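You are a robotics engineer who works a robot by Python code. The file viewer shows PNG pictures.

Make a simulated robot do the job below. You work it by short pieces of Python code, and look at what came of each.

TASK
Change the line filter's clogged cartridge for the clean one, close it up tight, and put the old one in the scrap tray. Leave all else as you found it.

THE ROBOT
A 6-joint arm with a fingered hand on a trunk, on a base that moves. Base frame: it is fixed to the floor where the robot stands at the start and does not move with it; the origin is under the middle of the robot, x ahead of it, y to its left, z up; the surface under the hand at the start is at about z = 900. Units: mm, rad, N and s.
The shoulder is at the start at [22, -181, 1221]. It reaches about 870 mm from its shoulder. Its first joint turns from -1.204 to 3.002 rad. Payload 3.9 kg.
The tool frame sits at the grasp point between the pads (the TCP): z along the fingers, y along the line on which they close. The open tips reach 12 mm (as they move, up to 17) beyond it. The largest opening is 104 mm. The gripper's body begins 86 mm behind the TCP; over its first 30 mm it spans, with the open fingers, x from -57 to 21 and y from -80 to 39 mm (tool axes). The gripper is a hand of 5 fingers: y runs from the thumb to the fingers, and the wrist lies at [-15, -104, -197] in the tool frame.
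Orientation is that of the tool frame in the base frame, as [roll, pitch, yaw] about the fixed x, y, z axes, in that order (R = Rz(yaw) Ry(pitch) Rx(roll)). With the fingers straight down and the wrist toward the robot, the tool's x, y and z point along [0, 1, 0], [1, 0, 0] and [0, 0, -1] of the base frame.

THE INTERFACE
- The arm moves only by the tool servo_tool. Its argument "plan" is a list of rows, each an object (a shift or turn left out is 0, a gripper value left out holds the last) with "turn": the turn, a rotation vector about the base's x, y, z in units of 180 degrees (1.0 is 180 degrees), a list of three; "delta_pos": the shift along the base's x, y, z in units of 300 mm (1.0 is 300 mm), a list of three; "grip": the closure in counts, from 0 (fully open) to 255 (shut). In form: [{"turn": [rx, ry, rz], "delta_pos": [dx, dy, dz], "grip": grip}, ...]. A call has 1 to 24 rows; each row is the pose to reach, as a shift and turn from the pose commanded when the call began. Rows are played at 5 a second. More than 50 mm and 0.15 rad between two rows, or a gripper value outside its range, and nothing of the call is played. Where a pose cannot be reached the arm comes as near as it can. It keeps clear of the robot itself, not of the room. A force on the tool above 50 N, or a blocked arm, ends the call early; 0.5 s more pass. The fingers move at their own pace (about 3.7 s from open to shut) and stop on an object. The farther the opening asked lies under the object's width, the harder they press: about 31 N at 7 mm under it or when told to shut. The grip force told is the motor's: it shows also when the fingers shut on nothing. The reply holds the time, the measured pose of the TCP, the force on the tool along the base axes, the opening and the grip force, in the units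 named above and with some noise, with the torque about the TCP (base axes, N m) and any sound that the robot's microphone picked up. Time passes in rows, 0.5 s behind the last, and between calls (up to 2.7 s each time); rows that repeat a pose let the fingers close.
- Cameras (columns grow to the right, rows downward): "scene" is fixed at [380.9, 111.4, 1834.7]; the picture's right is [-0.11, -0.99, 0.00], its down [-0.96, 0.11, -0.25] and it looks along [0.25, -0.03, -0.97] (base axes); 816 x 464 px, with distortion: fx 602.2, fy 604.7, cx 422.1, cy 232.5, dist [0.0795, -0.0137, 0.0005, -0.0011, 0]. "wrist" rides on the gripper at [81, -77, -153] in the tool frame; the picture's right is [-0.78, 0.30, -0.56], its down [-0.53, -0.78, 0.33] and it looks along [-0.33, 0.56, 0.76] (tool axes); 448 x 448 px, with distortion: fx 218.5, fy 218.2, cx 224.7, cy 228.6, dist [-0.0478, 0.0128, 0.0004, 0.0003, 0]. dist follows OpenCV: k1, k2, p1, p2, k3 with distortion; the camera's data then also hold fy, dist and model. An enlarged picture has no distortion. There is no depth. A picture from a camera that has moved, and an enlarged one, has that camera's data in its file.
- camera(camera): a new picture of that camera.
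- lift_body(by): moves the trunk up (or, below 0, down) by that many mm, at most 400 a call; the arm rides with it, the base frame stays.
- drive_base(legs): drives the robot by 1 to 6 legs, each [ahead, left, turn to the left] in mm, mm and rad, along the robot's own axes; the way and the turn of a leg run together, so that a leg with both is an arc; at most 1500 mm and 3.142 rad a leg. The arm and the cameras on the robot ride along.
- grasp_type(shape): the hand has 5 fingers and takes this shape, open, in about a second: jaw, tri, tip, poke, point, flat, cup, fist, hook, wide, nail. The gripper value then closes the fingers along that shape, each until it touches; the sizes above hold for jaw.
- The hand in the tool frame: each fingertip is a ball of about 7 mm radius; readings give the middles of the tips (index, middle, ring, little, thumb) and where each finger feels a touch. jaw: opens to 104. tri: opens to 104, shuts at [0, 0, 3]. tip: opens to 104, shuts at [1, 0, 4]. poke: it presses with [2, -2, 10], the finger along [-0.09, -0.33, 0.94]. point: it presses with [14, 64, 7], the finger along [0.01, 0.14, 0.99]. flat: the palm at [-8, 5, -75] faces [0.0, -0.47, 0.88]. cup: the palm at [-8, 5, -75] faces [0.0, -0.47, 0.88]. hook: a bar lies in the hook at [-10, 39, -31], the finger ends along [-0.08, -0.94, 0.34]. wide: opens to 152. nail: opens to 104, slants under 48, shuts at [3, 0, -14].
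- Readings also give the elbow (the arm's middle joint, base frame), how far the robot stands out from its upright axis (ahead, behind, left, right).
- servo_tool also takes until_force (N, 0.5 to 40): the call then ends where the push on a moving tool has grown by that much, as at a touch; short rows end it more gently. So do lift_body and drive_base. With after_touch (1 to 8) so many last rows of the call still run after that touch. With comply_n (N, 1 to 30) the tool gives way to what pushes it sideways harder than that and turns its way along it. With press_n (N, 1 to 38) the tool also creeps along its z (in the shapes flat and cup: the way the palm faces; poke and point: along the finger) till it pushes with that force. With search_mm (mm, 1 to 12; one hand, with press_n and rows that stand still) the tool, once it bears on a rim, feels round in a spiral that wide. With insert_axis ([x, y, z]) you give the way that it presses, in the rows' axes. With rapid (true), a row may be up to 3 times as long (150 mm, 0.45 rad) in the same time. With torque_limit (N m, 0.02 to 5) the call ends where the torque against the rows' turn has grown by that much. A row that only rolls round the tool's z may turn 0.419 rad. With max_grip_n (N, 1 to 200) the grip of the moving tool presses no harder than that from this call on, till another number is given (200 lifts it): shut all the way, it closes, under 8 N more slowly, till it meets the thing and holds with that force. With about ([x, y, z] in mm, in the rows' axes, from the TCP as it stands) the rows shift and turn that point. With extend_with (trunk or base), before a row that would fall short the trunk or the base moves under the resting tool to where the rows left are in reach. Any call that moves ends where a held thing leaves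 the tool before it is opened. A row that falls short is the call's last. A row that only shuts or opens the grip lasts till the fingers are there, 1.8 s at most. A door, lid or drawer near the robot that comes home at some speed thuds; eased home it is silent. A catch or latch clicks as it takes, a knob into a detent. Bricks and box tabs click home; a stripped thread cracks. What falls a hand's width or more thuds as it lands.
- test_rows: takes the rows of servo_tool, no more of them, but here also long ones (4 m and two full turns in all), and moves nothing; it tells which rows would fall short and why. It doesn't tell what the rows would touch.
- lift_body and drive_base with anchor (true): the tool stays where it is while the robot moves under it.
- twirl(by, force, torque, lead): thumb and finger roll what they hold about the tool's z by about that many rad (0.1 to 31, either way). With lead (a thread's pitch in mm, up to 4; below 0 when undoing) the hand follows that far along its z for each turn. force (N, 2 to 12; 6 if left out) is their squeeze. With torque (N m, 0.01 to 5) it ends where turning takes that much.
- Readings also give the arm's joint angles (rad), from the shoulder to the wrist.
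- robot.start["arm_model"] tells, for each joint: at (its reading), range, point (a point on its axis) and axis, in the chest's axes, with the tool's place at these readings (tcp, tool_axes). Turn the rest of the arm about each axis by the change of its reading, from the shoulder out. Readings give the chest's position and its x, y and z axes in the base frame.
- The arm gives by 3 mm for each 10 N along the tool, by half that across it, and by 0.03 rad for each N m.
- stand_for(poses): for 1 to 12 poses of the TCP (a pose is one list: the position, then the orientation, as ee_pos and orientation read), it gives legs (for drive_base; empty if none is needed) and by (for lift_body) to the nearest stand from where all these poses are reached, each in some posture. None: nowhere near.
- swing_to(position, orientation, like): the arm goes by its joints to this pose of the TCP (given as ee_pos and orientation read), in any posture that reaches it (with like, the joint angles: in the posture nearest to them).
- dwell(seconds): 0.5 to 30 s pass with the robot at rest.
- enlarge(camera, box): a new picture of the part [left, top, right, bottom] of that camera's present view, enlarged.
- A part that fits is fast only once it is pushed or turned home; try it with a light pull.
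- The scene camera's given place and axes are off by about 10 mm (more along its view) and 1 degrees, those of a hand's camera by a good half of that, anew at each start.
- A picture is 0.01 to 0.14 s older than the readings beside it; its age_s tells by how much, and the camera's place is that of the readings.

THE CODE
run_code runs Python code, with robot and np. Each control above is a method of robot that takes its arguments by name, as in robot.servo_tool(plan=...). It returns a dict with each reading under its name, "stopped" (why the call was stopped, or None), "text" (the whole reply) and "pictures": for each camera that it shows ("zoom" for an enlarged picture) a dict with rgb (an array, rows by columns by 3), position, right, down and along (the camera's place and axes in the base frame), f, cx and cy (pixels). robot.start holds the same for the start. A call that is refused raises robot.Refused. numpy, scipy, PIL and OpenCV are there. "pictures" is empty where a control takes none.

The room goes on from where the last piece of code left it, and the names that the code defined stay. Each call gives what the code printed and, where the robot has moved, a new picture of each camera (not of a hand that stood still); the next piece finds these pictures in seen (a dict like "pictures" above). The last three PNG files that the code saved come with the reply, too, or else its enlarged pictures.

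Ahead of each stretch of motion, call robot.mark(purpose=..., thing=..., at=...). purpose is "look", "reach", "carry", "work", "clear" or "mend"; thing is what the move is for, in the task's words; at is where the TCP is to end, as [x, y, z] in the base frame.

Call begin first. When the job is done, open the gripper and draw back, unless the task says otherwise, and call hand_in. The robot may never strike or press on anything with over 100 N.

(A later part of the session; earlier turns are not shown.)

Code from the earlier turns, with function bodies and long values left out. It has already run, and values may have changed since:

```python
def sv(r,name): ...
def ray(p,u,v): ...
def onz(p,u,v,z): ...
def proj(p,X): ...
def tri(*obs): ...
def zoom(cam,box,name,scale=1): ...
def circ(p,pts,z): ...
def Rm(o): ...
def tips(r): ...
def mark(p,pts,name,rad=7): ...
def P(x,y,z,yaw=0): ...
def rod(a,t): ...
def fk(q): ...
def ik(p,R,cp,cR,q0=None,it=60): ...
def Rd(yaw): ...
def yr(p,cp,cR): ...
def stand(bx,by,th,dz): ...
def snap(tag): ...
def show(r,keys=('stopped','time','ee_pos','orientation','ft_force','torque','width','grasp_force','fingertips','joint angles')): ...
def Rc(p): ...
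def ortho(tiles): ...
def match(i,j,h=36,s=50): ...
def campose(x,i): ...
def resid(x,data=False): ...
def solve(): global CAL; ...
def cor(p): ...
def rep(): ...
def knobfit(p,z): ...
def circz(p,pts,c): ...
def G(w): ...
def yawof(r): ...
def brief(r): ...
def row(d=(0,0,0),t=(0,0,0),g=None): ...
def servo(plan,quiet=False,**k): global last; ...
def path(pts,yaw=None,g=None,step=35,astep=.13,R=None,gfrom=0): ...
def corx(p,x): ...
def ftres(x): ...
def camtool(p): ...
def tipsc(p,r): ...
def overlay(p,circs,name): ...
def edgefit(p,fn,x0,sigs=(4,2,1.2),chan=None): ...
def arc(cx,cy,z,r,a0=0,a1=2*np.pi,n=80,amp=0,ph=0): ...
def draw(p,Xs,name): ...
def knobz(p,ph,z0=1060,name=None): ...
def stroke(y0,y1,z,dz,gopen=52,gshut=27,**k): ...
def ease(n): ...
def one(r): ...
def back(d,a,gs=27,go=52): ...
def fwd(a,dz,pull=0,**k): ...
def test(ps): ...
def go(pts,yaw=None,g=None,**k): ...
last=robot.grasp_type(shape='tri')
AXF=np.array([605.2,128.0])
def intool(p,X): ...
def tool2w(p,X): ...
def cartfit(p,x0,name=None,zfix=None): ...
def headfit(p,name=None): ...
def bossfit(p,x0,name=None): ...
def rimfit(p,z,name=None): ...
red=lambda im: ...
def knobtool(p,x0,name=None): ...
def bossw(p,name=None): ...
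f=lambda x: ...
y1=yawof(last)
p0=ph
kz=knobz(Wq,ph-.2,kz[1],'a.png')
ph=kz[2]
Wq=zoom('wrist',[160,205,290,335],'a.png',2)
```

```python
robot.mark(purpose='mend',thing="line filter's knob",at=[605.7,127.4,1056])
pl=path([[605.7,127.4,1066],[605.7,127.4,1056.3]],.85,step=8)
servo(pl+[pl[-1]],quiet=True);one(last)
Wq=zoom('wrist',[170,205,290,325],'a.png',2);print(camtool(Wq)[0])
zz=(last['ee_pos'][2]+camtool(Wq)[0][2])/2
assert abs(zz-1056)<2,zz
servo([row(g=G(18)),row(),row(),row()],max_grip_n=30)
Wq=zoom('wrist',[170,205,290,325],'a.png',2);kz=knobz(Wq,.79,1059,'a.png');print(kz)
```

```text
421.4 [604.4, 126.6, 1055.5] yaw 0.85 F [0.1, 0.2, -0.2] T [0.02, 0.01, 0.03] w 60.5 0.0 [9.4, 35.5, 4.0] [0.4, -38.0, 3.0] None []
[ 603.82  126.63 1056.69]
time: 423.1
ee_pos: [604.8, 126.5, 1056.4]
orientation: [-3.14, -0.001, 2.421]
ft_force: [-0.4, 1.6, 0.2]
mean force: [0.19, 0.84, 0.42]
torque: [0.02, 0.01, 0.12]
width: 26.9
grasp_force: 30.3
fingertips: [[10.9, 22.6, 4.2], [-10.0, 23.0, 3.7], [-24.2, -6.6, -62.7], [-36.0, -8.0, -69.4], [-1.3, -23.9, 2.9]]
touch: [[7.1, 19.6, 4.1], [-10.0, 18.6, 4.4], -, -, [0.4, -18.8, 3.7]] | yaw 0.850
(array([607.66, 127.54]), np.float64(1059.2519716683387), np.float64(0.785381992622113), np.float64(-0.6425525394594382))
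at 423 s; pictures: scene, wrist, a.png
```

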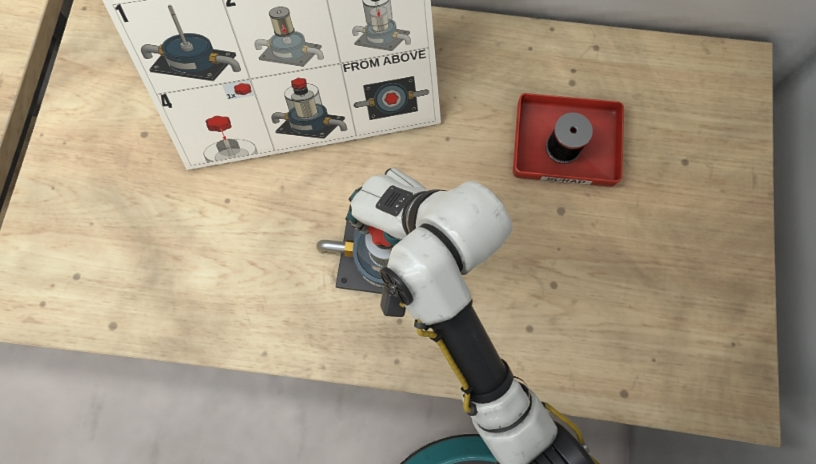

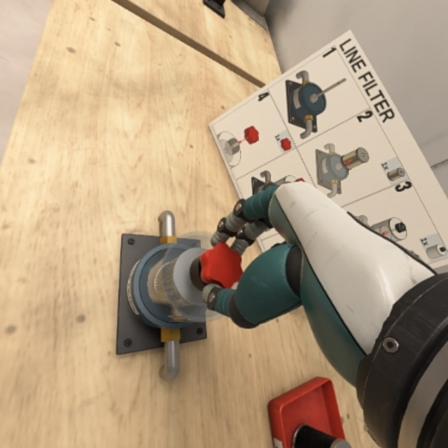

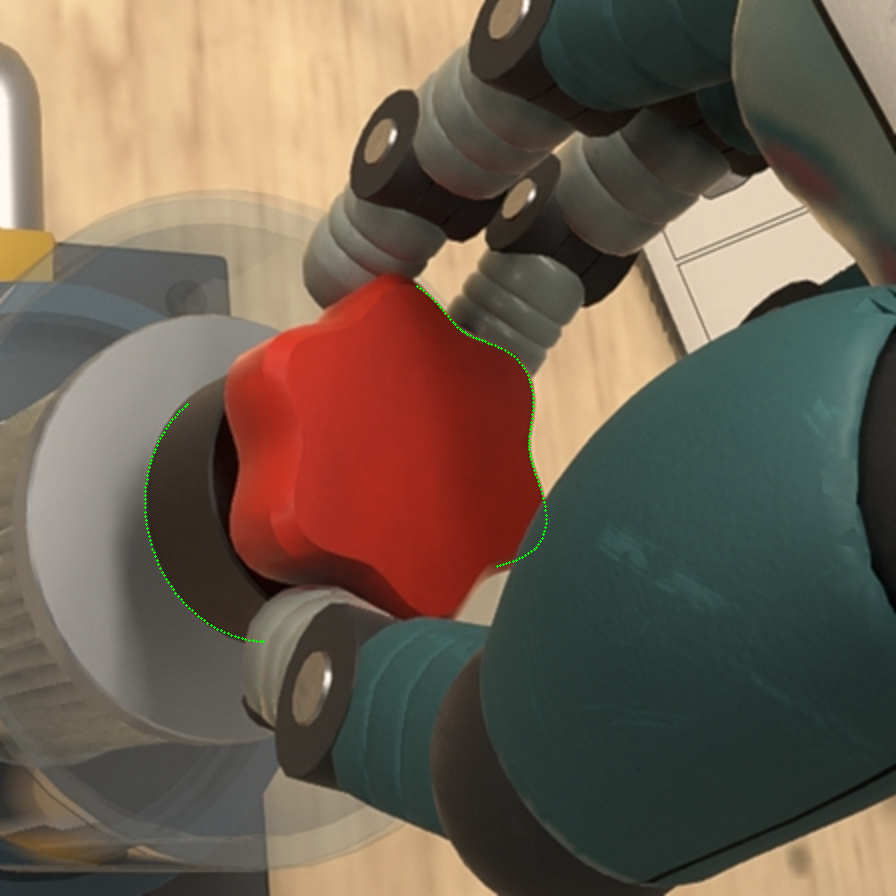

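```python
ph=kz[2];tmax=0
for i,a in enumerate((.12,.06,.05,.05,.05,.05,.05)):
    one(servo([row(t=[0,0,-a/2]),row(t=[0,0,-a])],quiet=True))
    Wq=zoom('wrist',[170,205,290,325],'a.png',2);kz=knobz(Wq,ph-.01,1059,'a.png');ph=kz[2]
    tq=last['torque'][2];print('    knob %.3f'%ph,[l for l in last['text'].split('\n') if l.startswith('touch')])
    th=last['fingertips'][4]
    if tq>.68 or tq<tmax-.06 or th[2]<1.2 or th[2]>5.5 or abs(th[0])>7 or th[1]>-22 or np.linalg.norm(last['ft_force'])>12: break
    tmax=max(tmax,tq)
```

```text
423.8 [604.4, 127.0, 1056.5] yaw 0.74 F [2.1, 2.1, -0.3] T [0.02, 0.03, 0.24] w 26.3 30.6 [11.1, 22.2, 4.2] [-3.7, -24.4, 3.3] None []
    knob 0.782 ['touch: [[9.1, 18.4, 3.8], [-9.1, 19.4, 4.5], -, -, [-2.8, -20.2, 2.1]]']
424.6 [602.5, 128.4, 1056.0] yaw 0.68 F [-0.5, 5.6, -0.2] T [0.02, -0.02, 0.26] w 26.2 29.9 [9.2, 21.1, 3.8] [0.0, -23.9, 3.2] None []
    knob 0.772 ['touch: [[6.8, 17.3, 4.3], [-8.8, 19.5, 3.5], -, -, [0.3, -19.1, 3.1]]']
425.2 [603.8, 129.6, 1056.8] yaw 0.63 F [-1.5, 6.3, -0.1] T [0.06, -0.03, 0.36] w 26.1 29.7 [9.2, 21.1, 3.8] [0.0, -23.9, 3.2] None []
    knob 0.777 ['touch: [[8.1, 17.1, 4.4], [-8.7, 19.8, 4.5], -, -, [-0.4, -19.4, 3.1]]']
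426.1 [603.5, 130.0, 1056.8] yaw 0.59 F [-1.8, 7.5, -0.1] T [0.02, -0.03, 0.36] w 25.7 29.4 [9.7, 21.1, 4.4] [-1.1, -23.6, 3.3] None []
    knob 0.763 ['touch: [[8.1, 17.4, 4.3], [-8.8, 19.8, 3.6], -, -, [-1.6, -18.9, 3.1]]']
426.8 [603.1, 130.1, 1056.7] yaw 0.54 F [-2.1, 6.5, 0.4] T [0.06, -0.05, 0.42] w 25.6 29.7 [9.8, 20.2, 4.1] [-2.0, -23.9, 2.5] None []
    knob 0.722 ['touch: [[7.6, 17.2, 3.6], [-9.1, 19.9, 4.1], -, -, [-1.9, -18.2, 3.6]]']
427.5 [603.1, 130.1, 1056.8] yaw 0.49 F [-2.4, 10.3, 0.2] T [0.08, -0.07, 0.56] w 25.2 29.8 [9.8, 20.2, 4.1] [-1.9, -23.2, 3.1] None []
    knob 0.715 ['touch: [[8.4, 17.9, 3.4], [-9.2, 20.5, 4.6], -, -, [-1.2, -19.5, 2.5]]']
428.2 [603.2, 131.9, 1056.5] yaw 0.44 F [-1.8, 8.2, -0.1] T [0.02, 0.0, 0.58] w 24.9 29.9 [9.8, 20.2, 4.1] [0.0, -24.3, 2.6] None []
    knob 0.720 ['touch: [[7.8, 15.9, 4.2], [-9.2, 20.9, 3.7], -, -, [0.3, -18.9, 3.3]]']
at 428 s; pictures: scene, wrist, a.png
```

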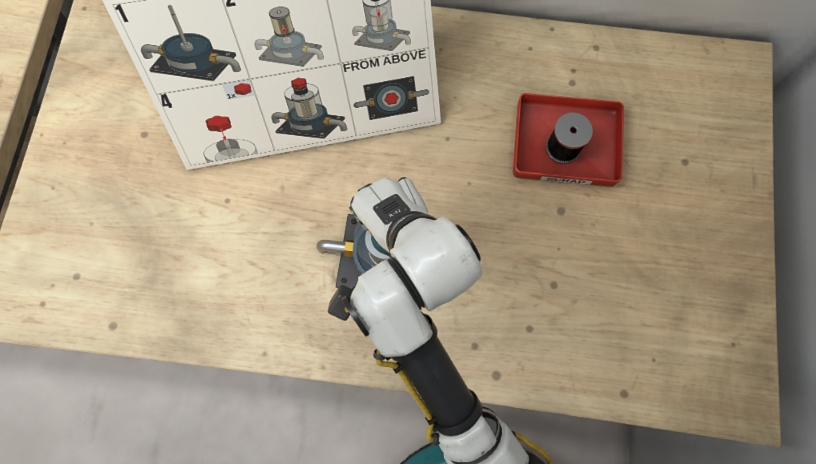

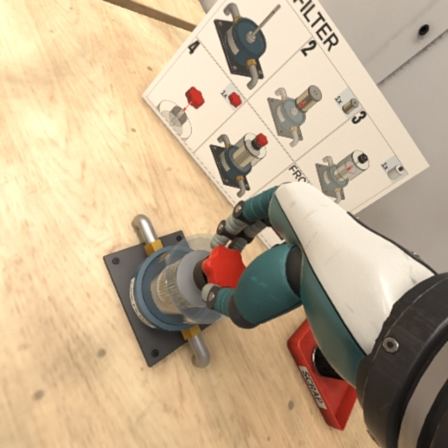

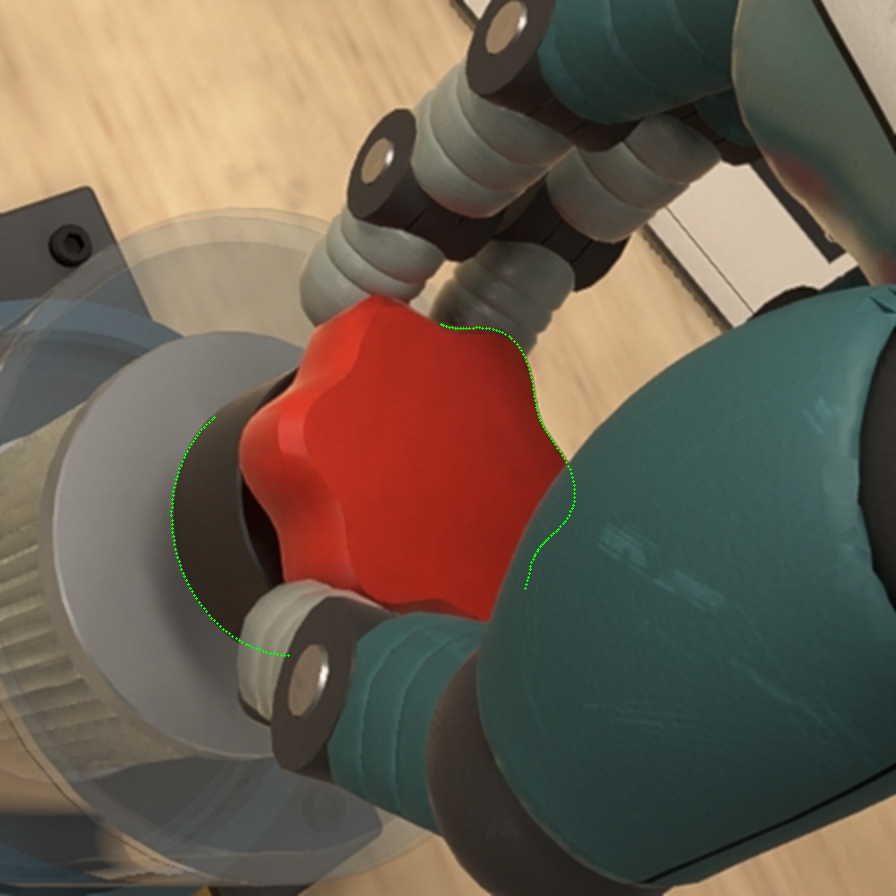

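```python
robot.mark(purpose='clear',thing="line filter's knob",at=[560,-40,1130])
servo([row(g=G(62)),row([0,0,12]),row([0,-2,36])],quiet=True,max_grip_n=200)
go([[598,90,1115],[560,-40,1130]],.5,0,step=35)
zoom('scene',[330,205,450,305],'a.png',1)
zoom('scene',[490,80,650,200],'b.png',1)
Wf=robot.camera(camera='wrist')['pictures']['wrist'];u,v=proj(cor(Wf),[*AXF,990])[0]
zoom('wrist',[int(u-55),int(v-55),int(u+55),int(v+55)],'c.png',2);
```

```text
time: 434.1
ee_pos: [559.2, -38.3, 1130.6]
orientation: [3.141, 0.002, 2.065]
ft_force: [-0.5, -0.3, 0.3]
torque: [-0.03, 0.01, 0.0]
width: 96.7
grasp_force: 0.1
fingertips: [[9.7, 57.2, 4.1], [-7.8, 59.2, 3.9], [-24.9, -6.9, -56.1], [-36.0, -8.0, -62.2], [0.5, -58.9, 0.6]] | yaw 0.494
at 435 s; pictures: scene, wrist, a.png, b.png, c.png
```

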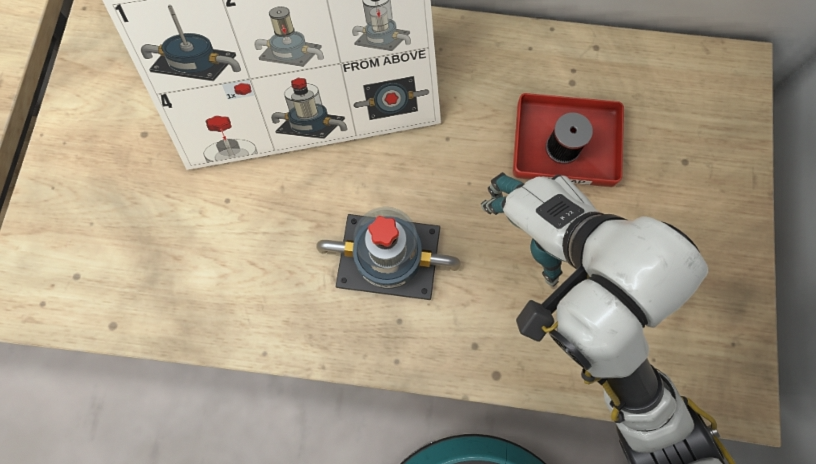

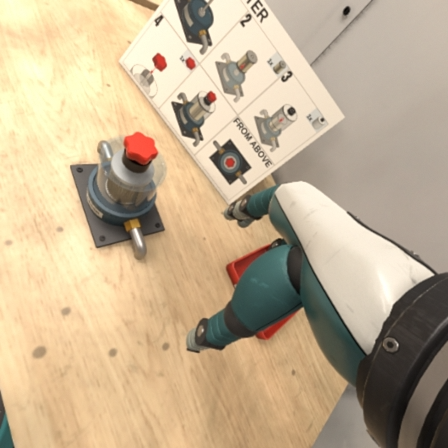

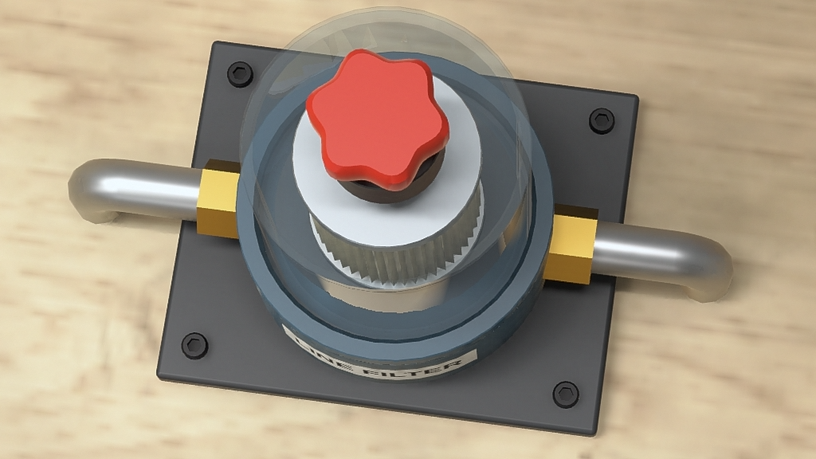

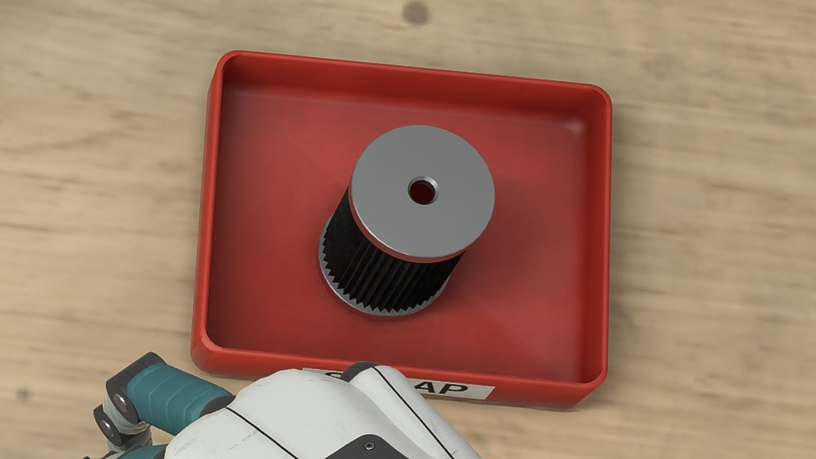

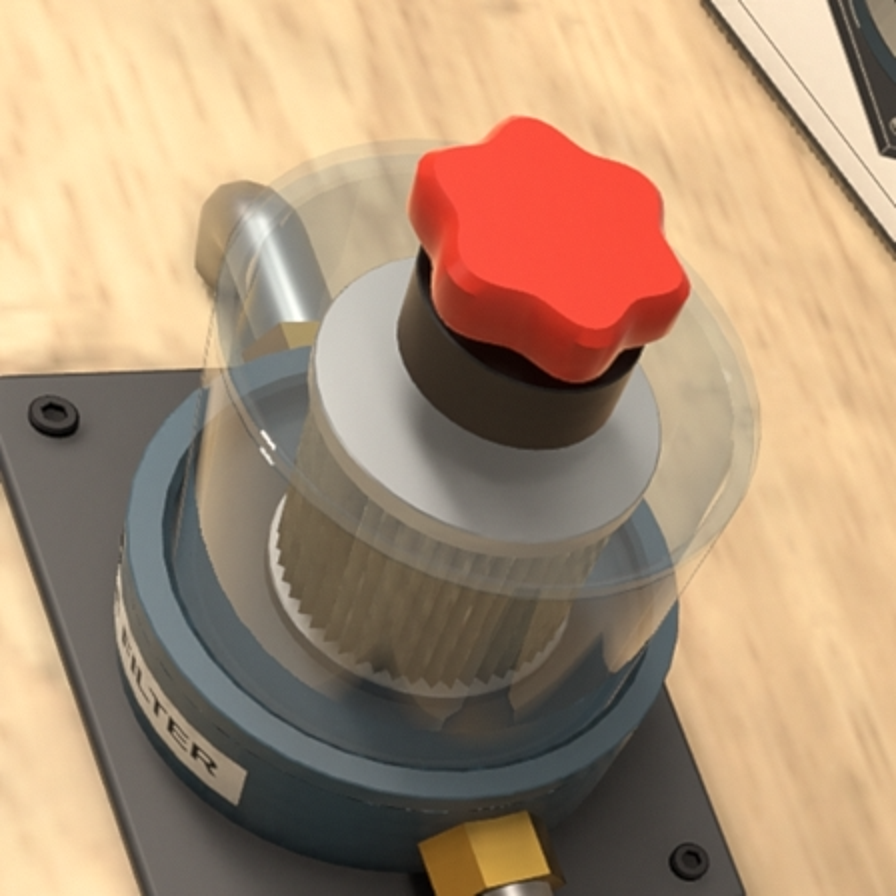

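Request:
hand_in()

```text
Handed in.
```

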